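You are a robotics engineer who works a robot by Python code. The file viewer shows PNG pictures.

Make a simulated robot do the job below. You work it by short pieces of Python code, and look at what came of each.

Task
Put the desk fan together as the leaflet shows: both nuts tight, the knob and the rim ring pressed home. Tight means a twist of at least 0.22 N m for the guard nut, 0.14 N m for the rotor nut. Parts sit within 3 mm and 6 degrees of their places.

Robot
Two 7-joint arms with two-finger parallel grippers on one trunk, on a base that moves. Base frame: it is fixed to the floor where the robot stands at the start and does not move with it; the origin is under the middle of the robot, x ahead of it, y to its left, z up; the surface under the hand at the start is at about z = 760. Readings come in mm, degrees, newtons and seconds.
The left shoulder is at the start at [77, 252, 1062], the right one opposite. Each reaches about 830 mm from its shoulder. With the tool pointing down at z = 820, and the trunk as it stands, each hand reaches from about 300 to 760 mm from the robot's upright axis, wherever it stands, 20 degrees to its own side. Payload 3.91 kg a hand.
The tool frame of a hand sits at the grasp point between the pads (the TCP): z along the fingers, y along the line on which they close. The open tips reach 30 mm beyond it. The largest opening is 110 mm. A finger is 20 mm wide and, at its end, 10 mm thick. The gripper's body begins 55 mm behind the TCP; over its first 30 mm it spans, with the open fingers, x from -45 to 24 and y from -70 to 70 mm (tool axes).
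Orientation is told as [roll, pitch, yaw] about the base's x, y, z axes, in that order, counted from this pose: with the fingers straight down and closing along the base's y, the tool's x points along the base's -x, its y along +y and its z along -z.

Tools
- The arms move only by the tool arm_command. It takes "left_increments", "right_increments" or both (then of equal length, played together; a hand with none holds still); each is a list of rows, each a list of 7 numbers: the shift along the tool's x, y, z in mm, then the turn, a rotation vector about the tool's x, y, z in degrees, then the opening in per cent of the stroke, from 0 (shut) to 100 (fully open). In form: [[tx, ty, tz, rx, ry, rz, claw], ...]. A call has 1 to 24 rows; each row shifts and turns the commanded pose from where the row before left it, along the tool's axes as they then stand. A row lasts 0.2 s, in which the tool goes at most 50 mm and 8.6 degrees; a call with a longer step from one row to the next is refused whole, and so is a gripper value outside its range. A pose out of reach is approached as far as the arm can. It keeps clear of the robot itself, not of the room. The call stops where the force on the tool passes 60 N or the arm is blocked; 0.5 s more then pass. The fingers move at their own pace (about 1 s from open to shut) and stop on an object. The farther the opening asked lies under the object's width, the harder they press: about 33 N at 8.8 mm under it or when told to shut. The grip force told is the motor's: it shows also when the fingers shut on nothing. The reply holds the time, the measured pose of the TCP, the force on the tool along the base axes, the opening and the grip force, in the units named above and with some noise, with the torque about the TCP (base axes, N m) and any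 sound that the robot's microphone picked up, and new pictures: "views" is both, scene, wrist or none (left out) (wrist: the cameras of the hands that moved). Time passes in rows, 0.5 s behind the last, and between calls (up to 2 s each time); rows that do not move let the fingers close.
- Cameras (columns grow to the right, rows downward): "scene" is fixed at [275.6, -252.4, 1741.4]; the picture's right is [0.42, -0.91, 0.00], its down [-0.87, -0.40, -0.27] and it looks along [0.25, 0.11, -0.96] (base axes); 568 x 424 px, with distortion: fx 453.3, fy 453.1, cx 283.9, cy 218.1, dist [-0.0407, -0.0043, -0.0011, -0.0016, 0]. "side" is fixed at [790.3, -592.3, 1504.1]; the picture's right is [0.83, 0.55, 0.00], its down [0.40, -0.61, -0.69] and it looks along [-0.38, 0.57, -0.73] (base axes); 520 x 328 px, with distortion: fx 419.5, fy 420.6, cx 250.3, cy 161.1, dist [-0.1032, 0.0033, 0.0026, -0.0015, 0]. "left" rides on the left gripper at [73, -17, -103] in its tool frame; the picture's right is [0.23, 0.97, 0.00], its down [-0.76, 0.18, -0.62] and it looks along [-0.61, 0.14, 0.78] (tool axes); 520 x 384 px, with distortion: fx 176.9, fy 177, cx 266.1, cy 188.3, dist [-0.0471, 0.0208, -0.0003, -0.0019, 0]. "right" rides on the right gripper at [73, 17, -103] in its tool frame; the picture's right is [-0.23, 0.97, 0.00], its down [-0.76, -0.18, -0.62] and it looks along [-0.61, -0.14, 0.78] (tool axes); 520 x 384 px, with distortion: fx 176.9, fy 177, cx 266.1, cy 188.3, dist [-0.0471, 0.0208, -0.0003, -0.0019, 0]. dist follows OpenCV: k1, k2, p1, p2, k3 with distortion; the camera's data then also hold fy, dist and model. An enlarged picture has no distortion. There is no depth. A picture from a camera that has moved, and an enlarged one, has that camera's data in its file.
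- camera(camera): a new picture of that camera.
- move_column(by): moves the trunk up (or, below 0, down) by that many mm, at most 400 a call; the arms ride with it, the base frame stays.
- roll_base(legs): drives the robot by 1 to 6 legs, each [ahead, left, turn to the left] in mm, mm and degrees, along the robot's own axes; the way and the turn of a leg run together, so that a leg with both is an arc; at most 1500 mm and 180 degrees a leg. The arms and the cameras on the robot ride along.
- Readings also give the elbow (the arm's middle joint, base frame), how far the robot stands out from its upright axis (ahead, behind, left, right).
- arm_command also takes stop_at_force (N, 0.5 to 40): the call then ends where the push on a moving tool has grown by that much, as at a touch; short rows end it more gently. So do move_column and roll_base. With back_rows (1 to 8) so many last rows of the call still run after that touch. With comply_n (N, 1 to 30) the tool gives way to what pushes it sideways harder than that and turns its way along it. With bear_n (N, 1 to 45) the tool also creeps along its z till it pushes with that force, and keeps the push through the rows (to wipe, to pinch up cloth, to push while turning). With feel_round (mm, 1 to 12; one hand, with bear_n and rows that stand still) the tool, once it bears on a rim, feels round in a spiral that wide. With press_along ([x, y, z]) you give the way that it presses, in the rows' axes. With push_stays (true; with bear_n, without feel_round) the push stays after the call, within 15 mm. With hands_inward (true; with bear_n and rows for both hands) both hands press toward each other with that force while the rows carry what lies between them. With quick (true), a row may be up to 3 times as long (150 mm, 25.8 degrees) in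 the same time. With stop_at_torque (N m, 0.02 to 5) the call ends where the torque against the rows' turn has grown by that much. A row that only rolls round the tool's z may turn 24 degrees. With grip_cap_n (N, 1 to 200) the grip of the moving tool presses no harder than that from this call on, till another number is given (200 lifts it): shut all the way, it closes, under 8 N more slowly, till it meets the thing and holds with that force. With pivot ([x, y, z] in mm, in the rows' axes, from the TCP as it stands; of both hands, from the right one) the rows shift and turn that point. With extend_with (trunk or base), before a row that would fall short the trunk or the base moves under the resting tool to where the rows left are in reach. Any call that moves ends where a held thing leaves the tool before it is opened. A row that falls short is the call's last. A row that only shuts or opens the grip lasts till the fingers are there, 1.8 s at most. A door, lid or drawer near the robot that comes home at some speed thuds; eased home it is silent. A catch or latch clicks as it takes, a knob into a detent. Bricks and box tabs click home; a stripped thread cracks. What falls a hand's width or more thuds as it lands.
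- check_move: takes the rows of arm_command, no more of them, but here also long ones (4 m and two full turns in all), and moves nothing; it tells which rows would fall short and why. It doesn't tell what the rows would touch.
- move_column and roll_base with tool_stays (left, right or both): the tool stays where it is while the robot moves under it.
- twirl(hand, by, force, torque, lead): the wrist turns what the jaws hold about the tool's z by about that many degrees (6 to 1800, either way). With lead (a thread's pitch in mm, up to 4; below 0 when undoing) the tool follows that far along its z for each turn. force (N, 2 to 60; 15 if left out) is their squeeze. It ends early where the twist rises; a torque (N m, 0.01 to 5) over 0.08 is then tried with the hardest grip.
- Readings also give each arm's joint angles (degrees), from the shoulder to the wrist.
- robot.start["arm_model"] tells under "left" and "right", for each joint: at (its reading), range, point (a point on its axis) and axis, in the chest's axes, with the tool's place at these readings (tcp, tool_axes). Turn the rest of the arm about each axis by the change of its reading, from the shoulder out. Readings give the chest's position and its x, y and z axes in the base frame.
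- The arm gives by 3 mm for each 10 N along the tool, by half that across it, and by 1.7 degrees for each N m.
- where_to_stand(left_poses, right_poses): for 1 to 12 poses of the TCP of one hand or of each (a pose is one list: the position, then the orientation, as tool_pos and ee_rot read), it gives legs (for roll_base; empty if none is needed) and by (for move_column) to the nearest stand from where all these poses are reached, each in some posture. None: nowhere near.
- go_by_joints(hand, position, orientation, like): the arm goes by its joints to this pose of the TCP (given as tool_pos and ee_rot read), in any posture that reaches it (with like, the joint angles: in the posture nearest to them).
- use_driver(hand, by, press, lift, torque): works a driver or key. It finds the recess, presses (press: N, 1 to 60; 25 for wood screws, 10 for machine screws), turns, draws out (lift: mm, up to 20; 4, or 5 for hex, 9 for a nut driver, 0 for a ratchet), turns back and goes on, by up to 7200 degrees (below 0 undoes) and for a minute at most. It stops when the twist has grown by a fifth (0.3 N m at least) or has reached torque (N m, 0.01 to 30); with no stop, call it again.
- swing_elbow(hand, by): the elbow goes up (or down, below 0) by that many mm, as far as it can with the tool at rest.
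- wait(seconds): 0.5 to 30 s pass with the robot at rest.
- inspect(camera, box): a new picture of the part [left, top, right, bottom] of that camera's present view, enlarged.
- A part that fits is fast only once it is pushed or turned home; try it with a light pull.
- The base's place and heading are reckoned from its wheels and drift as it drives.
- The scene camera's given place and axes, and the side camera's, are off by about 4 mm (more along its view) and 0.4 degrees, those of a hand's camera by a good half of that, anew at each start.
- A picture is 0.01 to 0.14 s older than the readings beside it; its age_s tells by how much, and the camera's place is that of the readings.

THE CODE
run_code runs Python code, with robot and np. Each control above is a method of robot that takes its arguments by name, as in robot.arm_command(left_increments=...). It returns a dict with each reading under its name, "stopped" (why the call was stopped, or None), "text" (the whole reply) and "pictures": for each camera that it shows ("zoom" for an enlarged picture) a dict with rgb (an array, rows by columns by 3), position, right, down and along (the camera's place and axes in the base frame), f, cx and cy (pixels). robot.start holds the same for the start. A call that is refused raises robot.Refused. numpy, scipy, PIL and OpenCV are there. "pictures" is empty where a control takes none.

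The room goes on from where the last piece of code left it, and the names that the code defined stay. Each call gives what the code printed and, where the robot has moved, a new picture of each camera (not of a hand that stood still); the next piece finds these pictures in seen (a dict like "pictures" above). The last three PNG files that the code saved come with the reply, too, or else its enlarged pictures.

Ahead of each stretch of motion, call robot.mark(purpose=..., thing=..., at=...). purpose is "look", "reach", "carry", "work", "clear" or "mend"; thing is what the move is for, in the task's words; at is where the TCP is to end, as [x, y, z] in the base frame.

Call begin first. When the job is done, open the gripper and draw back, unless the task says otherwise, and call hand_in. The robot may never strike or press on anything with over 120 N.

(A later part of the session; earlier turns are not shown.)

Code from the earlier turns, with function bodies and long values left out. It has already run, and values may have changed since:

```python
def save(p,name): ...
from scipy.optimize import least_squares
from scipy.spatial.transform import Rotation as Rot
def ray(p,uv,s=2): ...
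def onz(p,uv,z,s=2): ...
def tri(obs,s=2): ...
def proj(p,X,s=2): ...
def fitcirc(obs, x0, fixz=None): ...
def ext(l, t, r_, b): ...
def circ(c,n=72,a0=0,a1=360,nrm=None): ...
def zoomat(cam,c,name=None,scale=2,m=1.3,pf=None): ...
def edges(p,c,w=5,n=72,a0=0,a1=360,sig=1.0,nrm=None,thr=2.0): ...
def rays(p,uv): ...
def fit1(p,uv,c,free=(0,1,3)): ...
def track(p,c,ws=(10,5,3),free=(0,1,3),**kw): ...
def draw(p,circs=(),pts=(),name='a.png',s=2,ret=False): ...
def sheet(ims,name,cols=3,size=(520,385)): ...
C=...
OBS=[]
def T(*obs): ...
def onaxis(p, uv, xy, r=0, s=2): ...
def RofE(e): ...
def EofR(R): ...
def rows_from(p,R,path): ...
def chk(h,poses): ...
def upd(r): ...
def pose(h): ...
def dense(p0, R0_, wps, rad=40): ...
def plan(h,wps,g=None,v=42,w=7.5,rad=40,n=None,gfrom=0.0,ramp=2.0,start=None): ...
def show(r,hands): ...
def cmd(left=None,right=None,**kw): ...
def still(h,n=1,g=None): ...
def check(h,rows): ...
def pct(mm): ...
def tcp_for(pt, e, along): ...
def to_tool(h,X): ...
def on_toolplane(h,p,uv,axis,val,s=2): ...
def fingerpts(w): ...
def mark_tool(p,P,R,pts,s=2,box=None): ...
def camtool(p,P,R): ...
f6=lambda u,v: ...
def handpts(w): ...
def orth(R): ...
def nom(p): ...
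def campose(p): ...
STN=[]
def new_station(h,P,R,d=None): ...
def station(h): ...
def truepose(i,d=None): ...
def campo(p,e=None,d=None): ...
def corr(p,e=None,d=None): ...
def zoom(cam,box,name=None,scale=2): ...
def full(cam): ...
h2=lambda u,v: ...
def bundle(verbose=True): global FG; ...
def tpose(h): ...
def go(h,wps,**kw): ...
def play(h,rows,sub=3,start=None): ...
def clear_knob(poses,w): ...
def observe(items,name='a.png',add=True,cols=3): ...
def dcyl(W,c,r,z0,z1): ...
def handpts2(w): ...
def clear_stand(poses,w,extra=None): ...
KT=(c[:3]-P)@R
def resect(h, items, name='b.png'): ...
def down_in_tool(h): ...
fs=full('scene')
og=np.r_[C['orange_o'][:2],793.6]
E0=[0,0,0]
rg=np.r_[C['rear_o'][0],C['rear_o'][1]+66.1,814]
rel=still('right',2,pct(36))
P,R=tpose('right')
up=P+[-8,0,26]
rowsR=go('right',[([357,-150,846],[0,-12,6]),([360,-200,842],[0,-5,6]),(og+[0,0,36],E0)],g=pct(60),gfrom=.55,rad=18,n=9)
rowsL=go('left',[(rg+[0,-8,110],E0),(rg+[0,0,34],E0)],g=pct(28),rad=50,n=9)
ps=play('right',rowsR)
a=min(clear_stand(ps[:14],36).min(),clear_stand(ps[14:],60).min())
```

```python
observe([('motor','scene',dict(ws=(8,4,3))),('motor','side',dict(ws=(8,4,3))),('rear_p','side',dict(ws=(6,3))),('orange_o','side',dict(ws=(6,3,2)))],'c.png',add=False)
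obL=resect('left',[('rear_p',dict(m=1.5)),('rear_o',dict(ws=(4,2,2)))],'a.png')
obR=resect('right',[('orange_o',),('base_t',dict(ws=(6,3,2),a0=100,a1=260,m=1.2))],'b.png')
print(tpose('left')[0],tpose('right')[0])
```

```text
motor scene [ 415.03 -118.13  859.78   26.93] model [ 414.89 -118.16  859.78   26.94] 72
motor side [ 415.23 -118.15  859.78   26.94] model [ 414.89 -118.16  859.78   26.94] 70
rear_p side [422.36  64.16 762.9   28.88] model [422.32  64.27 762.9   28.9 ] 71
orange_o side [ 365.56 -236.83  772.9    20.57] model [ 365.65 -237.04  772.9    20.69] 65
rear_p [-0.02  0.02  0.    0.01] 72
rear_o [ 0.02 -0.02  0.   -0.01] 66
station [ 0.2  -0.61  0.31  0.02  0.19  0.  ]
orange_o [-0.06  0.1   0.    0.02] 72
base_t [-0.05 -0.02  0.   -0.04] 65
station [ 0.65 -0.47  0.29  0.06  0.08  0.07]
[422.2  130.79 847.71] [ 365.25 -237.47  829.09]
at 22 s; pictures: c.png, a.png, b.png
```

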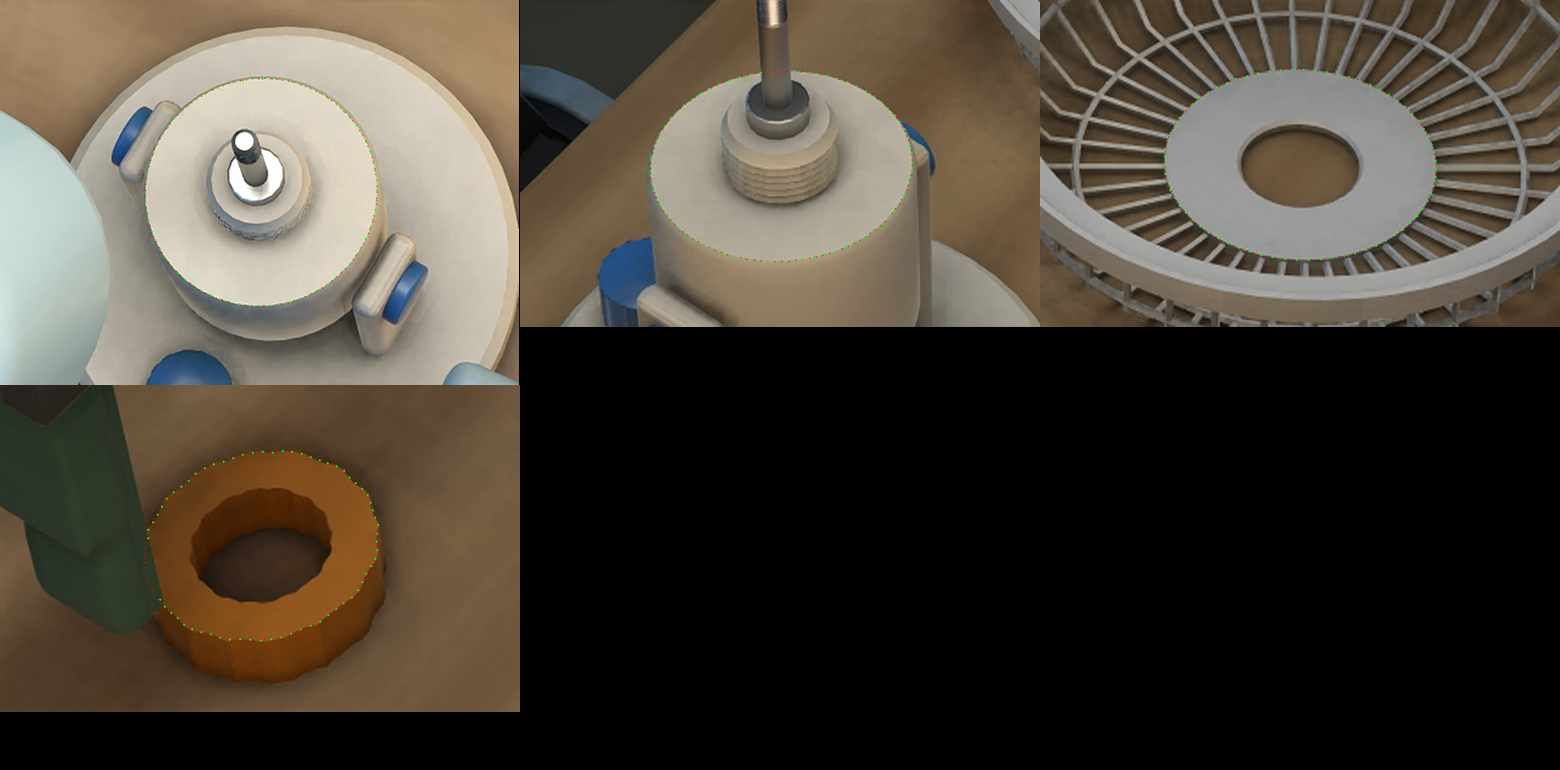

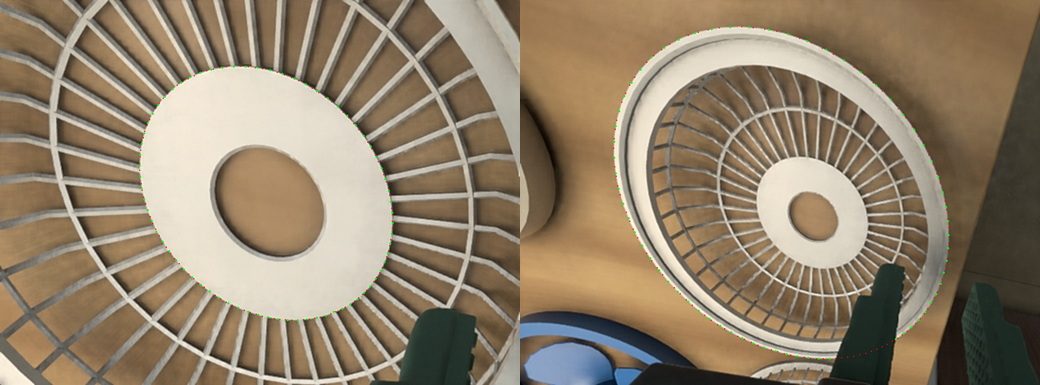

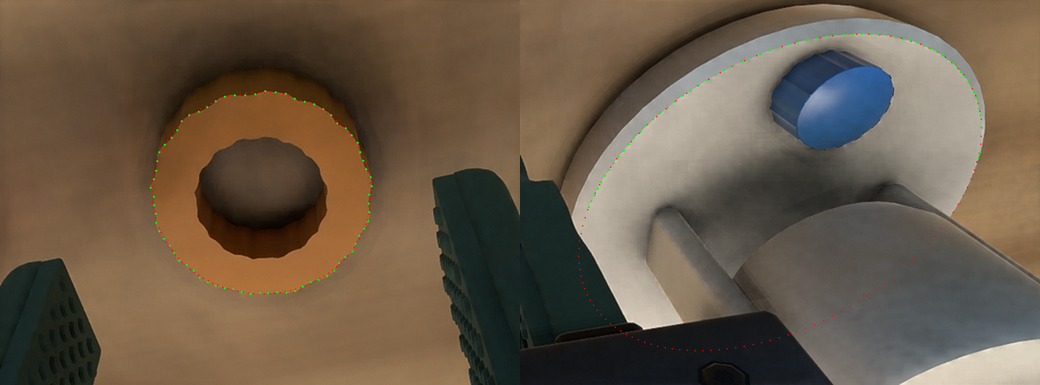

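```python
OBS+=obL+obR;bundle()
t1=zoom('right',[415,205,495,265],'a.png')
t2=zoom('right',[465,255,520,325],'b.png')
t3=zoom('left',[95,15,285,195],'c.png')
```

```text
scene [-0.69  1.54  1.36  0.01  0.03  0.09] +- [1.25 1.09 2.   0.06 0.07 0.09]
side [ 0.27  1.19  0.69 -0.13  0.1  -0.04] +- [1.14 0.97 1.86 0.05 0.07 0.07]
left [-0.22  0.06  4.24  0.14 -0.07  0.03] +- [0.36 0.47 0.66 0.11 0.12 0.1 ]
right [ 3.   -2.65 -3.27  0.01  0.31  0.11] +- [0.27 0.43 0.58 0.07 0.09 0.08]
base_t [ 414.74 -117.95  782.09   56.91] +- [0.6  0.58 0.87 0.13]
black [ 469.55 -249.84  773.21   13.64] +- [0.6  0.61 0.88 0.04]
hub [594.46 -83.18 785.9   16.96] +- [0.67 0.63 0.87 0.04]
knob [ 571.29 -251.3   773.06   10.72] +- [0.65 0.63 0.88 0.04]
knob2 [ 665.57 -267.19  773.04   10.73] +- [0.75 0.69 0.88 0.04]
motor [ 414.78 -117.99  859.69   26.95] +- [0.59 0.58 0.82 0.06]
orange_o [ 365.48 -236.91  772.76   20.71] +- [0.63 0.62 0.88 0.06]
rear_o [422.15  64.48 794.81  71.28] +- [0.69 0.75 0.88 0.16]
rear_p [422.22  64.53 762.74  28.92] +- [0.69 0.75 0.9  0.07]
ring_o [594.39 -83.06 773.63  74.77] +- [0.67 0.63 0.88 0.17]
st 0 left [ 429.1   48.2 1065.7] [-0.18  0.22 -0.52  0.   -0.01 -0.09] +- [0.72 0.74 0.78 0.11 0.11 0.11]
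st 1 right [ 474.9 -364.2 1083.1] [-0.02  0.74 -0.78 -0.13 -0.07  0.05] +- [0.68 0.74 0.72 0.08 0.08 0.07]
st 2 right [ 565.5 -253.1  833.3] [ 0.29 -0.28 -0.15  0.06 -0.06 -0.03] +- [0.64 0.63 0.63 0.07 0.09 0.08]
st 3 right [ 661.3 -272.5  820.9] [-0.24  0.3   0.5   0.04  0.12 -0.  ] +- [0.74 0.7  0.65 0.08 0.08 0.08]
st 5 right [ 363.4 -113.2  832.7] [ 0.1  -0.11  1.12 -0.04 -0.06 -0.01] +- [0.63 0.6  0.62 0.07 0.09 0.07]
st 12 left [422.  131.4 847.4] [ 0.03 -0.33  0.2   0.01  0.09  0.  ] +- [0.76 0.84 0.71 0.13 0.13 0.15]
st 13 right [ 364.6 -237.   828.8] [ 0.42 -0.32  0.17  0.05  0.02  0.04] +- [0.64 0.62 0.66 0.11 0.14 0.09]
rms [0.09, 0.14, 0.09, 0.07, 0.07, 0.04, 0.04, 0.08, 0.1, 0.05, 0.19, 0.19, 0.09, 0.03, 0.11, 0.06, 0.09, 0.09, 0.1, 0.11, 0.14, 0.13, 0.18, 0.13, 0.09, 0.04, 0.06, 0.04, 0.08, 0.07, 0.1, 0.18, 0.13, 0.05, 0.06, 0.07, 0.3, 0.1, 0.03, 0.06, 0.19, 0.06]
finger [ 9.39  0.79 29.33] [ 0.3 -0.6 -0.2  1.2 -0.2  0.1  0.1 -0.6 -0.1  0.5 -0.2 -0.9 -0.1  0.2  0.3 -1.1  1.7  0.8  0.2  0.6  0.1 -0.4 -0.7 -0.5  0.1 -0.5 -0.5  0.9]
at 22 s; pictures: a.png, b.png, c.png
```

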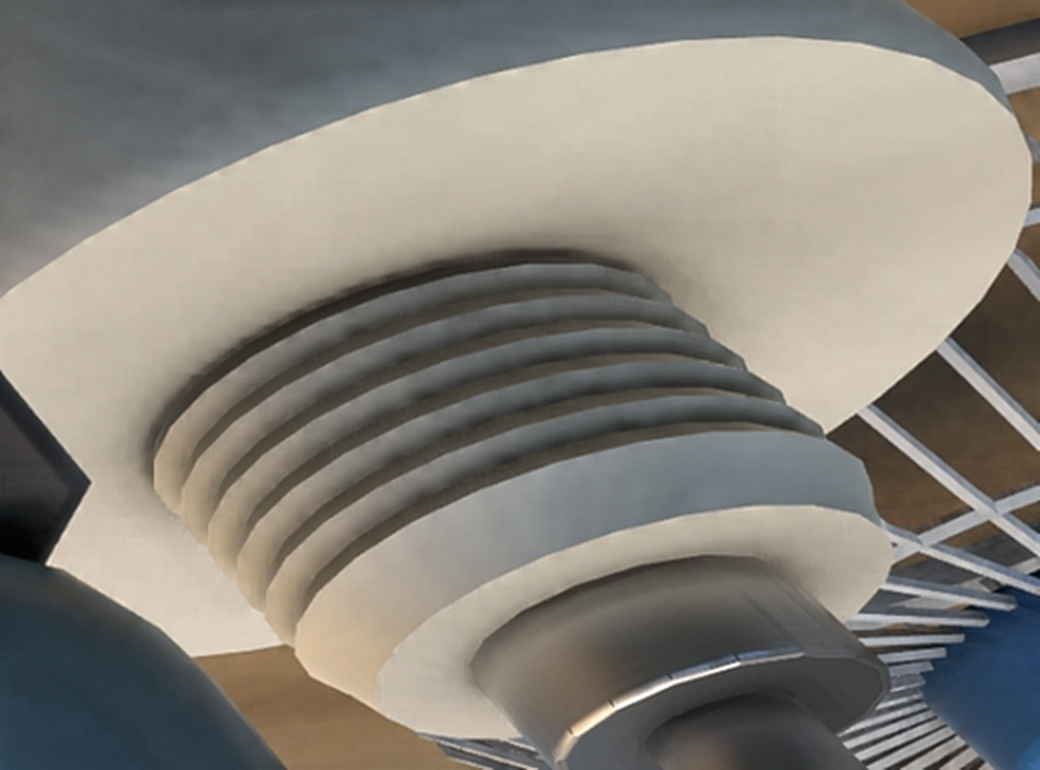

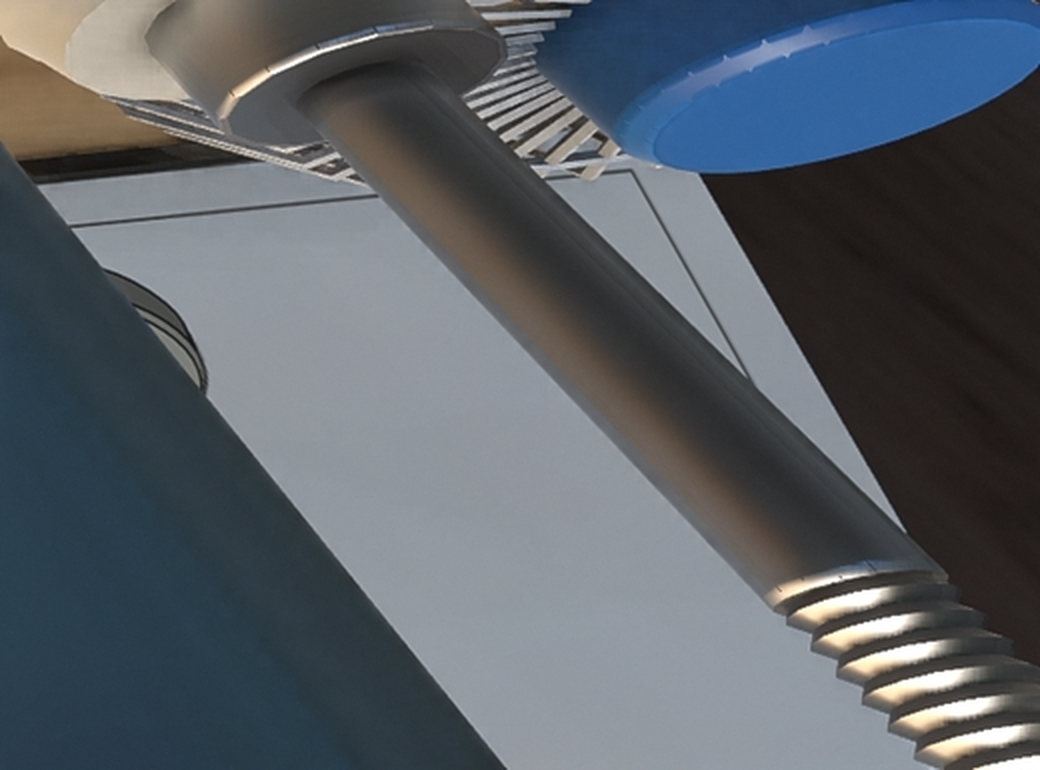

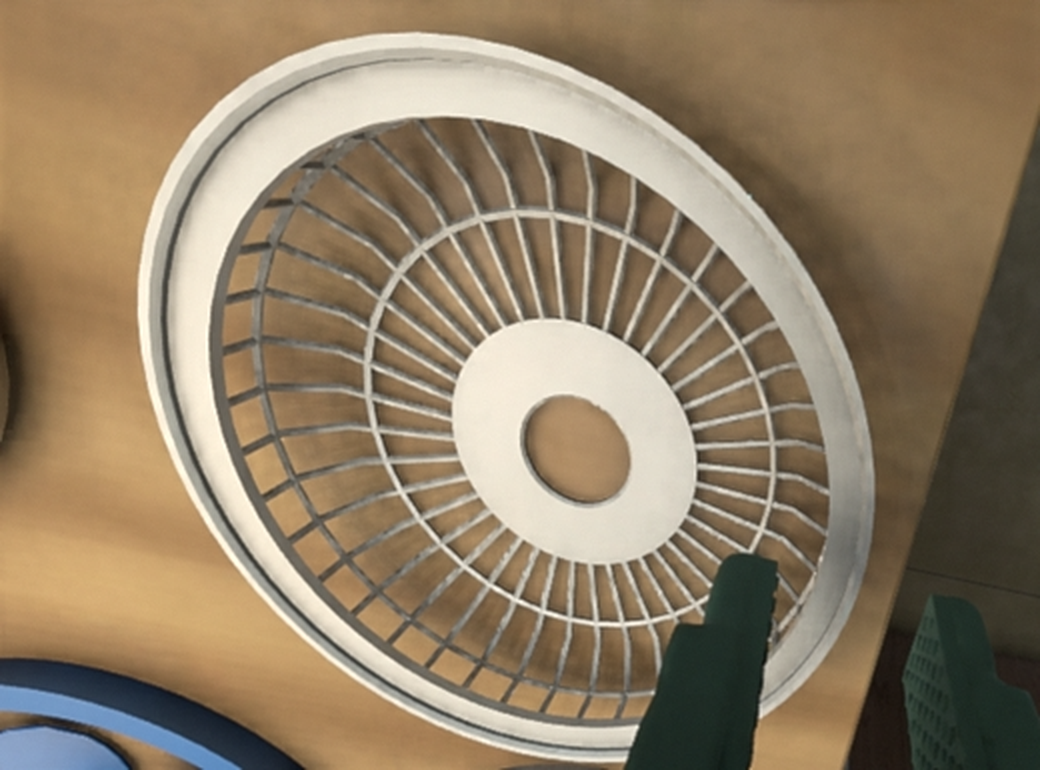

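```python
ax=C['motor'][:2]
print([round(onaxis(corr(t1),uv,ax,12)[2],2) for uv in[(520,265),(545,294),(575,329),(610,363),(650,398),(690,434)]])
print([round(onaxis(corr(t2),uv,ax,3)[2],2) for uv in[(868,572),(893,598),(918,625),(945,653),(972,682),(998,711),(1027,740)]])
og=np.r_[C['orange_o'][:2],793.4];rg=np.r_[C['rear_o'][0],C['rear_o'][1]+66.1,814]
rowsR=go('right',[(og,E0)],n=4)+still('right',1)+still('right',1,0)
rowsL=go('left',[(rg,E0)],n=4)+still('left',1)+still('left',1,0)
robot.mark(purpose='reach',thing='rear guard and guard nut',at=[float(x) for x in rg])
r=cmd(left=rowsL,right=rowsR)
print(tpose('left')[0],rg,tpose('right')[0],og)
```

```text
[np.float64(861.07), np.float64(862.87), np.float64(864.98), np.float64(867.0), np.float64(869.04), np.float64(871.07)]
[np.float64(903.04), np.float64(904.03), np.float64(905.04), np.float64(906.06), np.float64(907.1), np.float64(908.11), np.float64(909.12)]
t 23.8 stopped: None
left pos [421.9, 129.2, 816.3] rot [-0.3, 0.4, 0.0] F [-0.3, 0.7, 0.9] T [-0.11, 0.03, -0.01] w 9.0 gf 33.3 q [116.2, 37.6, -92.9, 120.4, -97.3, 86.5, -96.9]
right pos [367.9, -235.9, 793.0] rot [0.2, -0.2, 0.0] F [-0.9, -1.0, -0.3] T [0.0, 0.01, -0.01] w 40.2 gf 33.0 q [-48.7, 122.7, 63.3, 135.2, 79.3, -73.0, 78.4]
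  > left joints allow a turn about the tool's z of: [70.0, -270.0]
  > right joints allow a turn about the tool's z of: [90.0, -250.0]
[421.93 128.87 816.5 ] [422.15 130.58 814.  ] [ 368.32 -236.22  793.17] [ 365.48 -236.91  793.4 ]
at 24 s; pictures: scene, right, left, side
```

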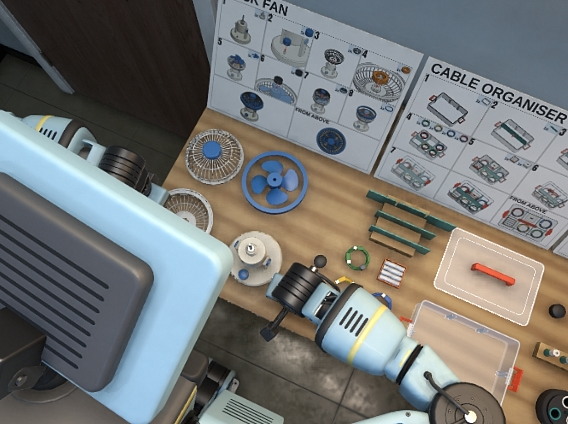

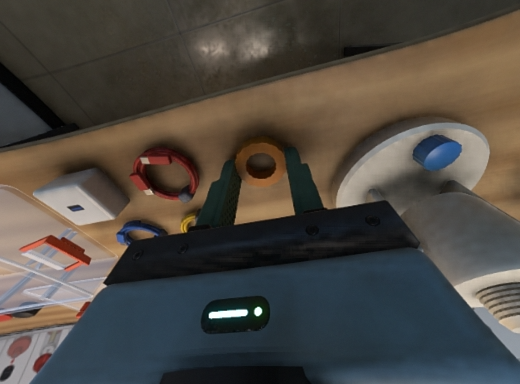

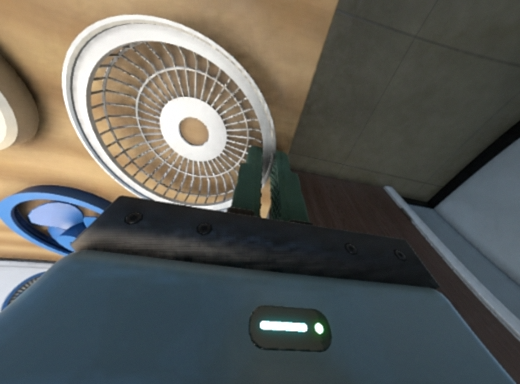

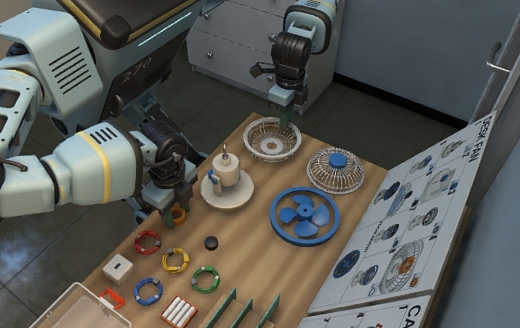

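```python
def inhand(h,c,name=None,m=1.4,ws=(12,6,3),free=(0,1),**kw):
    p=zoomat(h,c,m=m);c2,uv=track(p,c,ws=ws,free=free,**kw)
    if name: draw(p,[c2],[uv],name)
    P,R=tpose(h);return c2,(c2[:3]-P)@R,p,uv
ob=resect('right',[('base_t',dict(ws=(8,4,2),a0=100,a1=260,m=1.2))],'c.png')
c,NT,p,uv=inhand('right',C['orange_o'],'a.png');print('nut',c,NT)
c,GT,p,uv=inhand('left',C['rear_p'],'b.png');print('guard',c,GT)
Pl,Rl=tpose('left');Pr,Rr=tpose('right')
gl=np.r_[C['motor'][:2],884]-RofE(E0)@GT;print(gl)
rowsL=go('left',[(Pl+[0,-3,70],E0),([418,45,992],E0),(np.r_[gl[:2],992],E0),(gl,E0)],rad=30,v=36)
rowsR=go('right',[(Pr+[0,-18,50],[0,0,0]),([385,-285,955],[0,0,70])],rad=30,n=len(rowsL))
check('left',rowsL);check('right',rowsR)
def guardpts():
    G=[]
    for r_,z in[(13,-2),(29,-2),(47,-2),(55,6),(64,15),(71.5,26),(71.5,32)]:
        G+=list(circ([0,0,-z,r_],48)+GT)
    return np.array(G)
ps=play('left',rowsL);print(clear_stand(ps,10,guardpts()));print(clear_stand(play('right',rowsR),41).min())
```

```text
base_t [-0.02 -0.01  0.   -0.02] 72
station [-0.02 -0.69 -0.29 -0.    0.02 -0.01]
nut [ 365.11 -236.4   772.76   20.71] [ 2.83  0.12 19.94]
guard [423.1   62.53 762.74  28.92] [ -1.63 -66.07  54.08]
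[413.15 -51.92 938.08]
12 rows: every row is in reach
12 rows: every row is in reach
[65.38 65.26 65.15 64.81 64.47 64.13 62.41 60.76 60.53 58.4  58.37 59.37 59.43 60.94 61.78 56.8  52.02 49.37 46.6  43.37 42.51 35.7  28.85 24.35 22.65 22.94
 22.52 15.82  9.18  9.37  9.37  9.68 10.   10.    8.93  7.3 ]
11.699449706376257
at 24 s; pictures: scene, side, c.png, a.png, b.png
```

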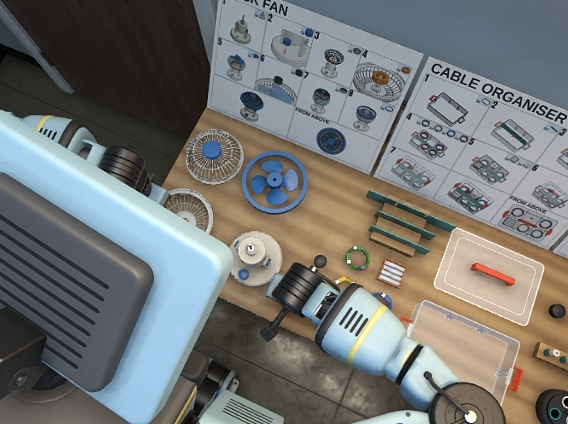

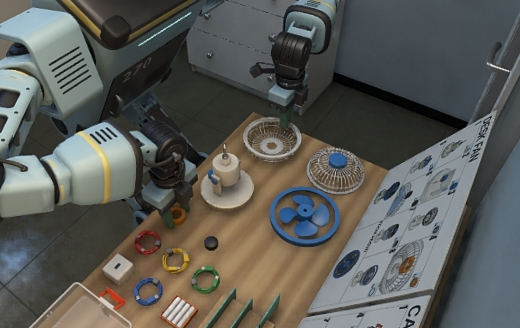

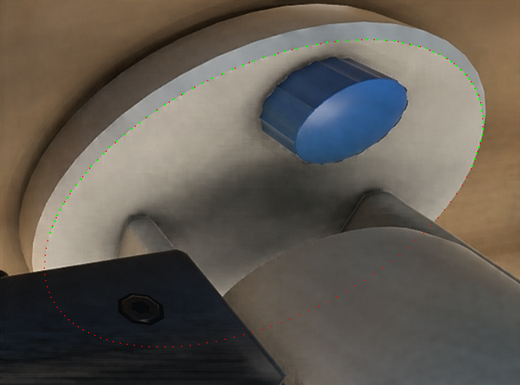

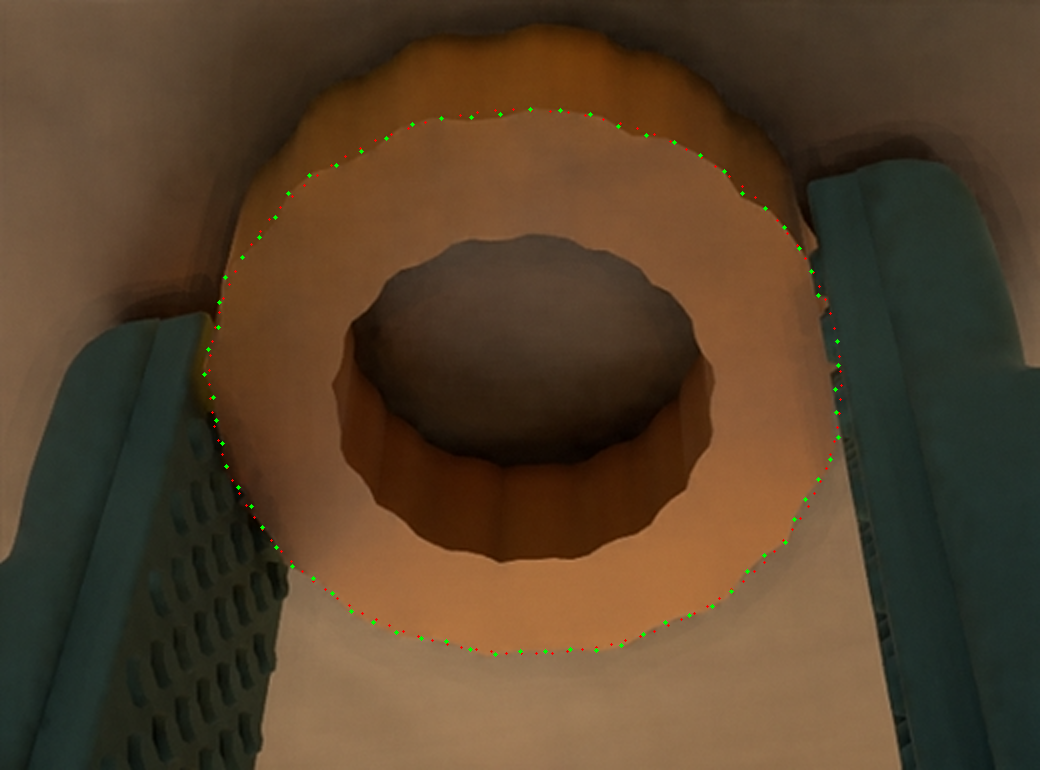

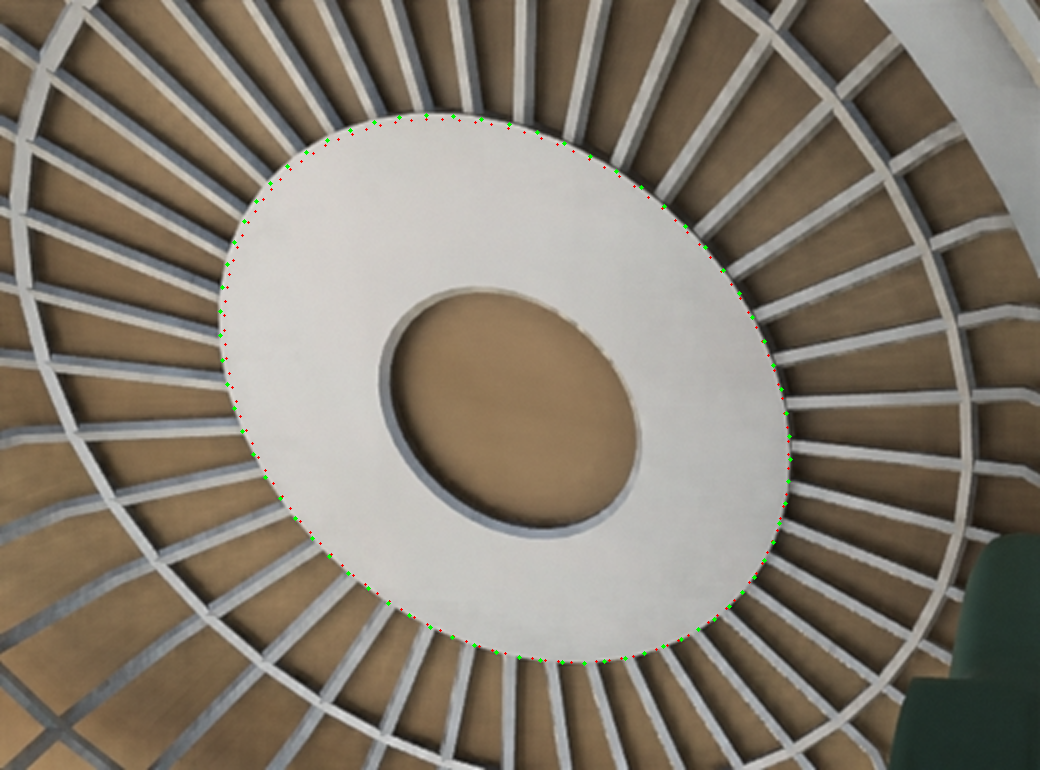

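```python
rowsL=go('left',[(Pl+[0,-3,70],E0),([418,45,994],E0),(np.r_[gl[:2],994],E0),(gl+[0,0,2],E0)],rad=24,v=32)
rowsR=go('right',[(Pr+[0,-18,50],[0,0,0]),([385,-285,955],[0,0,70])],rad=30,n=len(rowsL))
robot.mark(purpose='carry',thing='rear guard',at=[float(x) for x in gl-[0,0,22]])
r=cmd(left=rowsL,right=rowsR)
```

```text
t 26.8 stopped: None
left pos [413.4, -53.7, 939.0] rot [0.1, -0.6, -0.1] F [0.7, -0.3, 0.1] T [0.05, 0.01, 0.02] w 8.7 gf 32.9 q [130.3, 5.6, -86.2, 100.0, -82.1, 93.3, -85.2]
right pos [385.4, -283.8, 953.5] rot [0.0, 0.1, 69.9] F [0.2, 0.3, -0.6] T [-0.02, 0.02, 0.01] w 40.2 gf 33.8 q [-29.4, 113.7, 75.3, 131.1, 105.8, -91.4, -6.3]
  > left joints allow a turn about the tool's z of: [80.0, -270.0]
  > right joints allow a turn about the tool's z of: [180.0, -160.0]
at 27 s; pictures: scene, right, left, side
```

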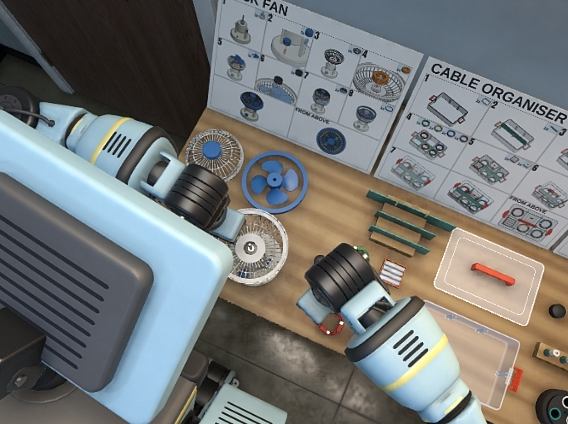

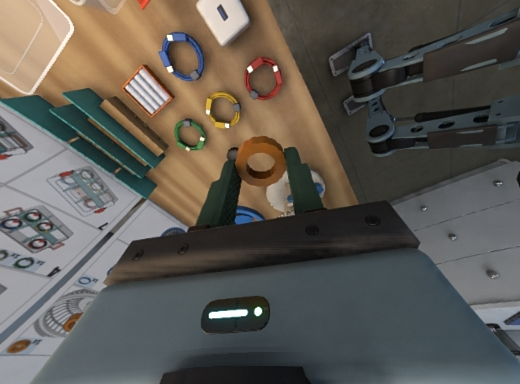

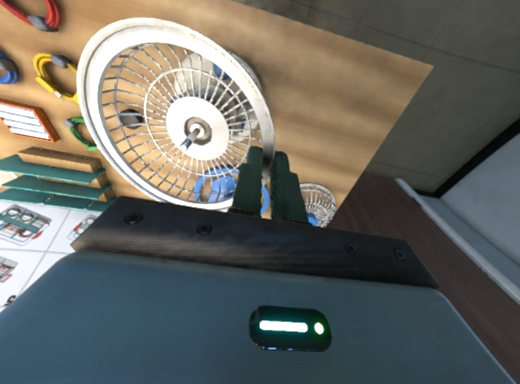

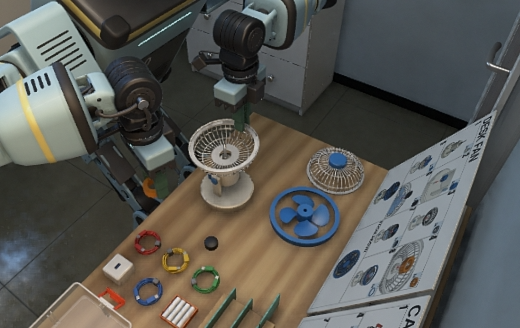

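```python
Pl,Rl=tpose('left');gc=Pl+Rl@GT
g1=zoomat('scene',np.r_[gc+[0,0,28],71.3],'a.png',m=1.15);g2=zoomat('side',np.r_[gc+[0,0,28],71.3],'b.png',m=1.15);g3=zoom('left',[70,10,290,215],'c.png')
print(gc)
for p in(g1,g2,g3): print(proj(corr(p),gc))
```

```text
[ 415.42 -119.99  885.  ]
[[581.73 443.46]]
[[528.65 420.87]]
[[574.41 464.57]]
at 27 s; pictures: a.png, b.png, c.png
```

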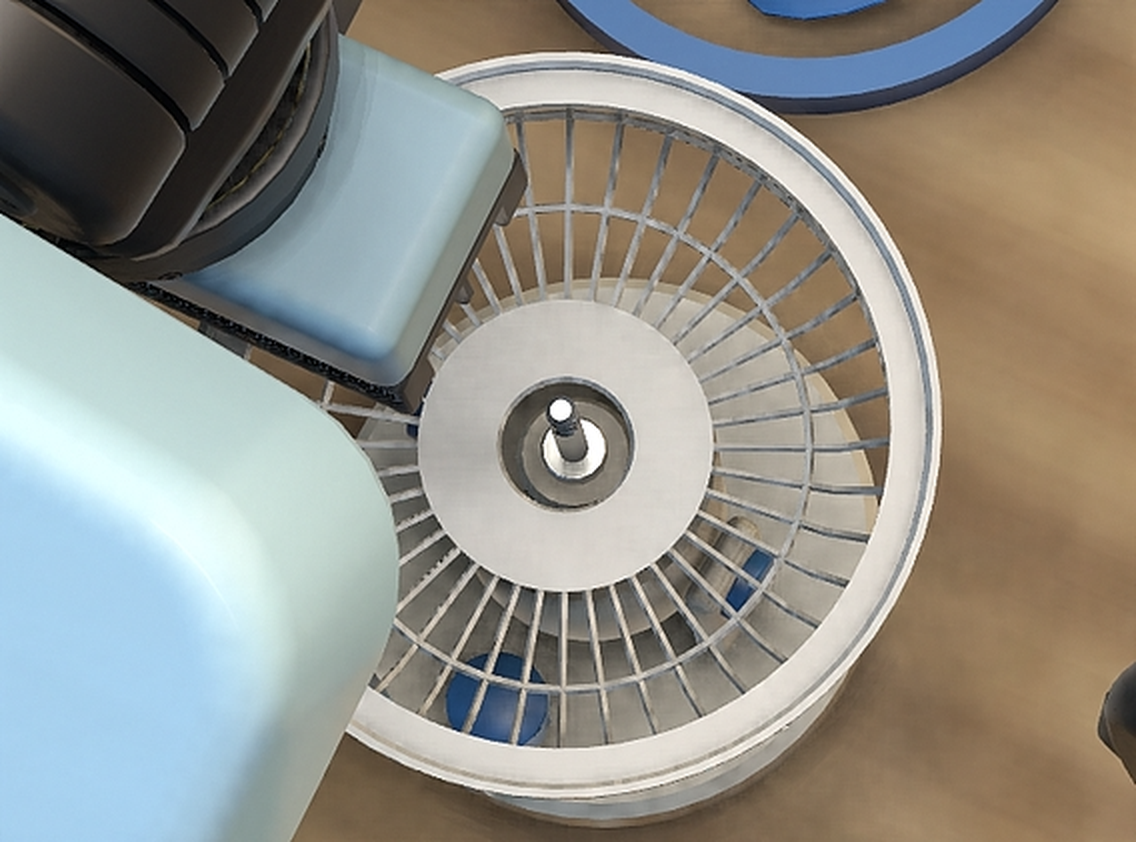

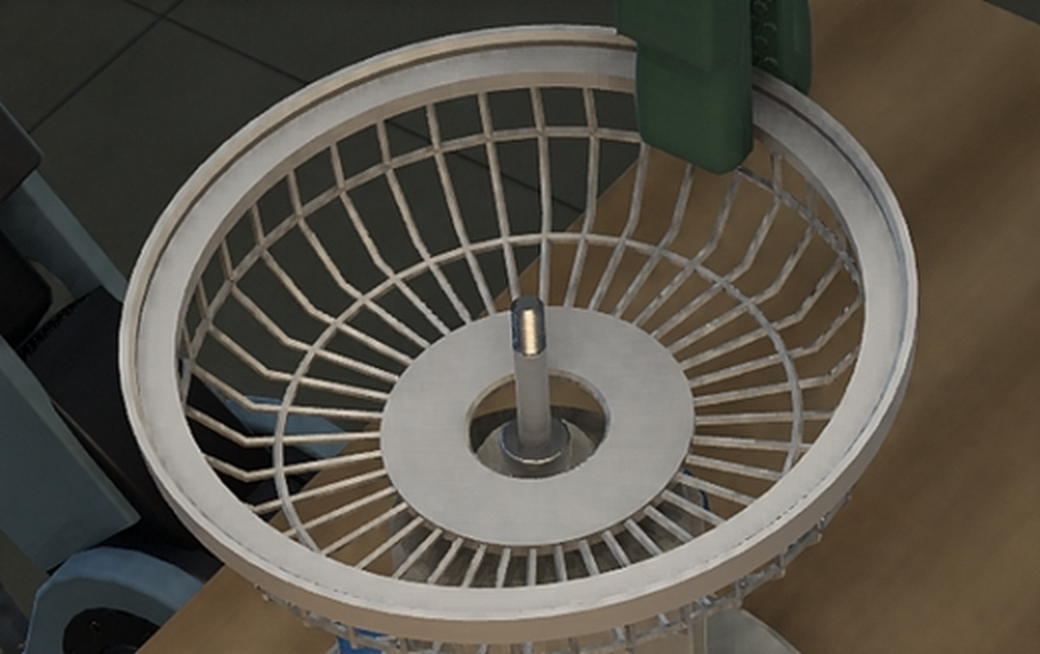

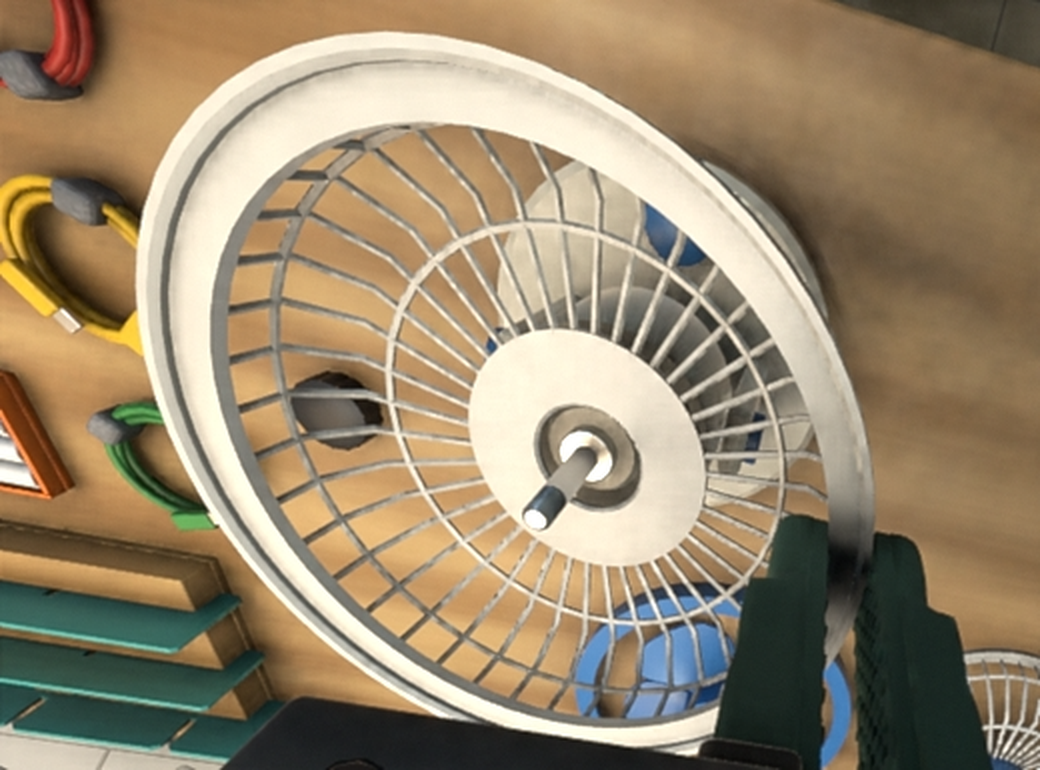

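```python
def nrm_of(a,b): 
    n=np.array([np.tan(np.radians(a)),np.tan(np.radians(b)),1.]);return n/np.linalg.norm(n)
def body_res(x,obs,sig=.3):
    n=nrm_of(*x[3:5]);out=[]
    for p,uv,dz,r_ in obs:
        o,d=rays(p,uv);c=x[:3]+n*dz;X=o+d*(((c-o)@n)/(d@n))[:,None]
        e=(np.linalg.norm(X-c,axis=1)-r_)/sig;out.append(e/np.sqrt(np.sqrt(1+e*e)))
    return np.concatenate(out)
def body_fit(x0,pics,rings,name='a.png',ws=(5,3,2),seed=None):
    x=np.array(x0,float)
    if seed: x=least_squares(body_res,x,args=(seed,3.)).x
    for w in ws:
        n=nrm_of(*x[3:5]);obs=[]
        for p in pics:
            for dz,r_ in rings:
                uv=edges(p,np.r_[x[:3]+n*dz,r_],w,nrm=n)
                if len(uv): obs.append((p,uv,dz,r_))
        x=least_squares(body_res,x,args=(obs,)).x
    n=nrm_of(*x[3:5])
    print('body',x,'med',np.median(np.abs(body_res(x,obs)))*.3)
    if name: sheet([draw(p,[circ(np.r_[x[:3]+n*dz,r_],120,nrm=n) for dz,r_ in rings],[o[1] for o in obs if o[0] is p],ret=True) for p in pics],name,min(2,len(pics)),(780,578))
    return x
H2=lambda L:np.array([h2(*u) for u in L])
seed=[(g1,H2([(418,445),(565,299),(713,445),(565,591)]),0,28.92),(g2,H2([(380,430),(695,420),(535,546)]),0,28.92),(g3,H2([(469,410),(550,328),(706,475),(625,567)]),0,28.92),
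 (g1,H2([(570,52),(941,425),(570,798)]),32.05,71.3),(g2,H2([(119,345),(560,25),(918,295),(490,617)]),32.05,71.3),(g3,H2([(136,290),(385,32),(874,530)]),32.05,71.3)]
xg=body_fit(np.r_[gc,0,0],[g1,g2,g3],[(0,28.92),(32.05,71.3)],seed=seed,ws=(3,2))
print(C['motor'])
```

```text
body [ 414.96 -117.43  881.98   -1.13   -4.62] med 0.18026844164376812
[ 414.78 -117.99  859.69   26.95]
at 27 s; pictures: a.png
```

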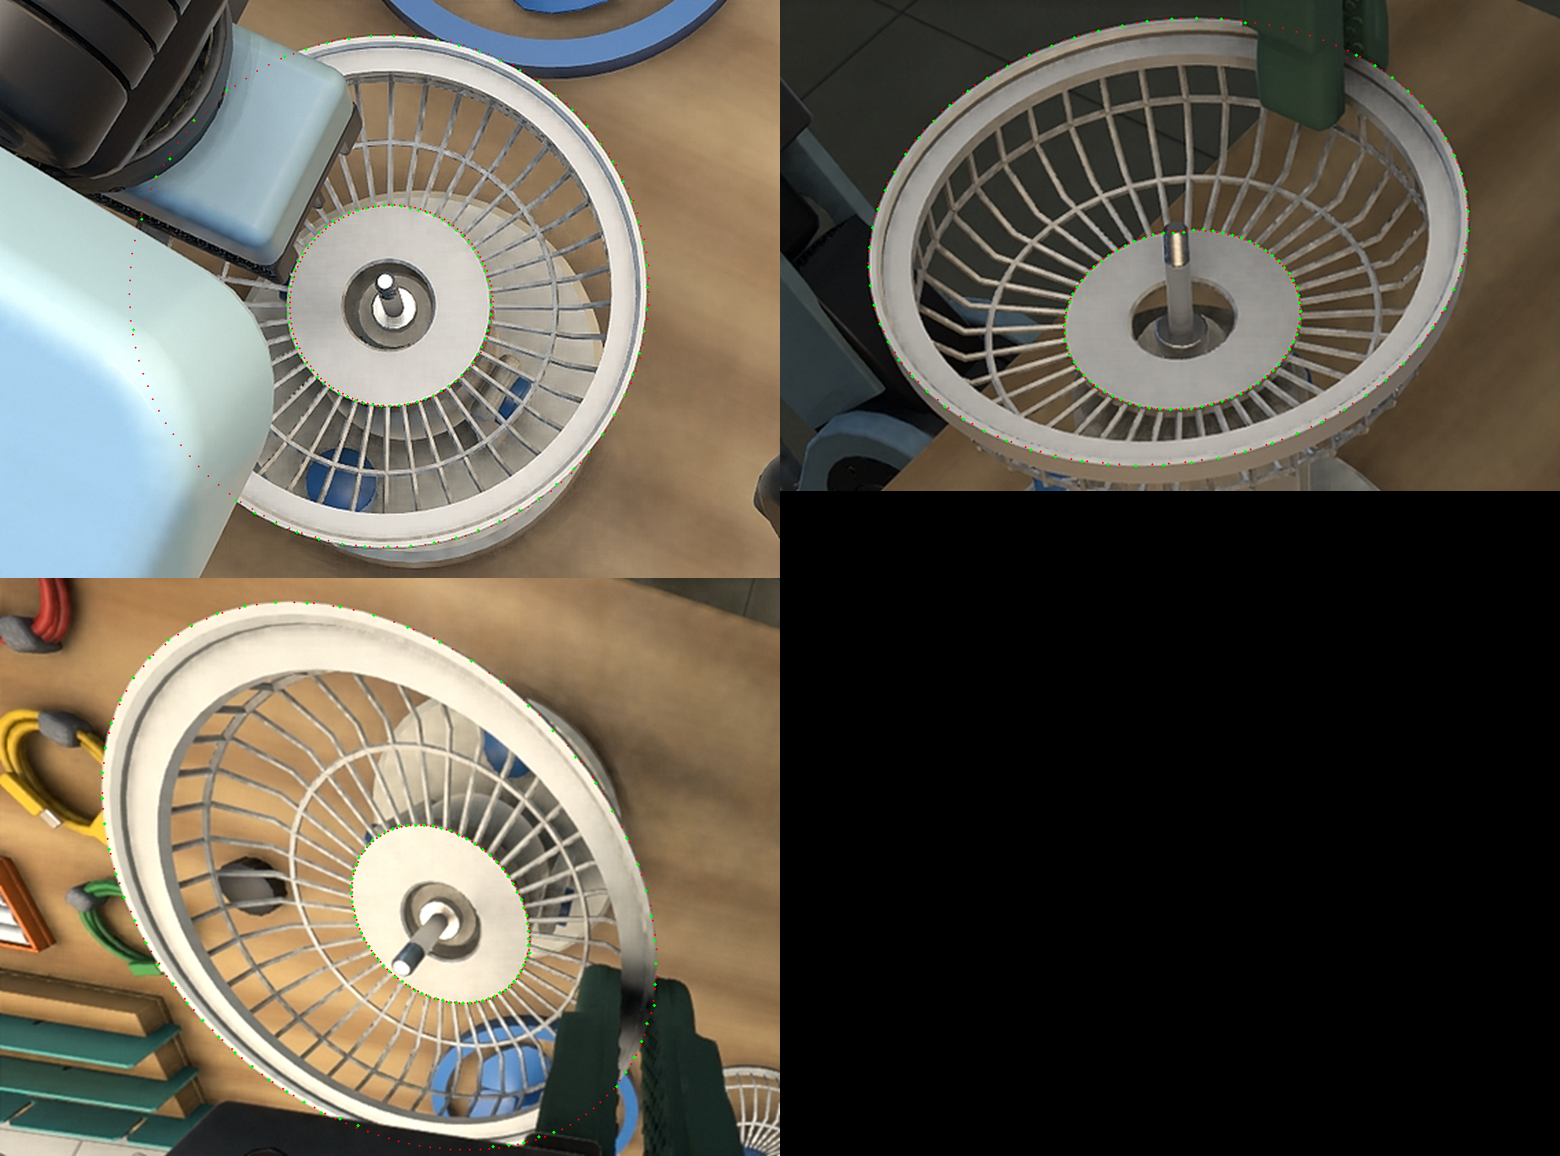

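```python
Pl,Rl=tpose('left');GT=(xg[:3]-Pl)@Rl;n=nrm_of(*xg[3:5])
axv=np.cross(n,[0,0,1]);rv=axv/np.linalg.norm(axv)*np.arcsin(np.linalg.norm(axv))*.9
path=[]
for t,z in[(.25,881.2),(.65,879.3),(1,876.5),(1,872.5),(1,868.5),(1,865),(1,862),(1,859.5)]:
    Q=Rot.from_rotvec(rv*t).as_matrix()@Rl;c=np.r_[xg[:2]+(C['motor'][:2]-xg[:2])*t,z]
    path.append((c-Q@GT,Q,0))
robot.mark(purpose='carry',thing='rear guard',at=[float(x) for x in path[-2][0]])
r=cmd(left=rows_from(Pl,Rl,path),stop_at_force=4)
Pl,Rl=tpose('left');gc=Pl+Rl@GT;print(gc)
g1=zoomat('scene',np.r_[gc+[0,0,28],71.3],m=1.15);g2=zoomat('side',np.r_[gc+[0,0,28],71.3],'b.png',m=1.15)
xg=body_fit(np.r_[gc,0,0],[g1,g2],[(0,28.92),(32.05,71.3)],ws=(10,6,3,2))
```

```text
t 29.1 stopped: stopped in row 8 (left hand): the force on the tool changed by as much as was asked; the commanded pose now lies on the row's line, as far along as the tool got
left pos [415.3, -48.1, 914.9] rot [-4.4, 0.5, 0.0] F [-0.2, -0.3, 0.0] T [0.02, 0.0, 0.02] w 8.8 gf 33.2 q [126.4, 8.9, -86.6, 103.1, -85.1, 88.5, -85.5]
  > left joints allow a turn about the tool's z of: [80.0, -260.0]
  > stopped in row 8 (left hand): the force on the tool changed by as much as was asked; the commanded pose now lies on the row's line, as far along as the tool got
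[ 415.92 -116.12  863.01]
body [ 414.81 -117.16  862.82   -0.09    0.22] med 0.0793860682875469
at 29 s; pictures: scene, left, side, b.png, a.png
```

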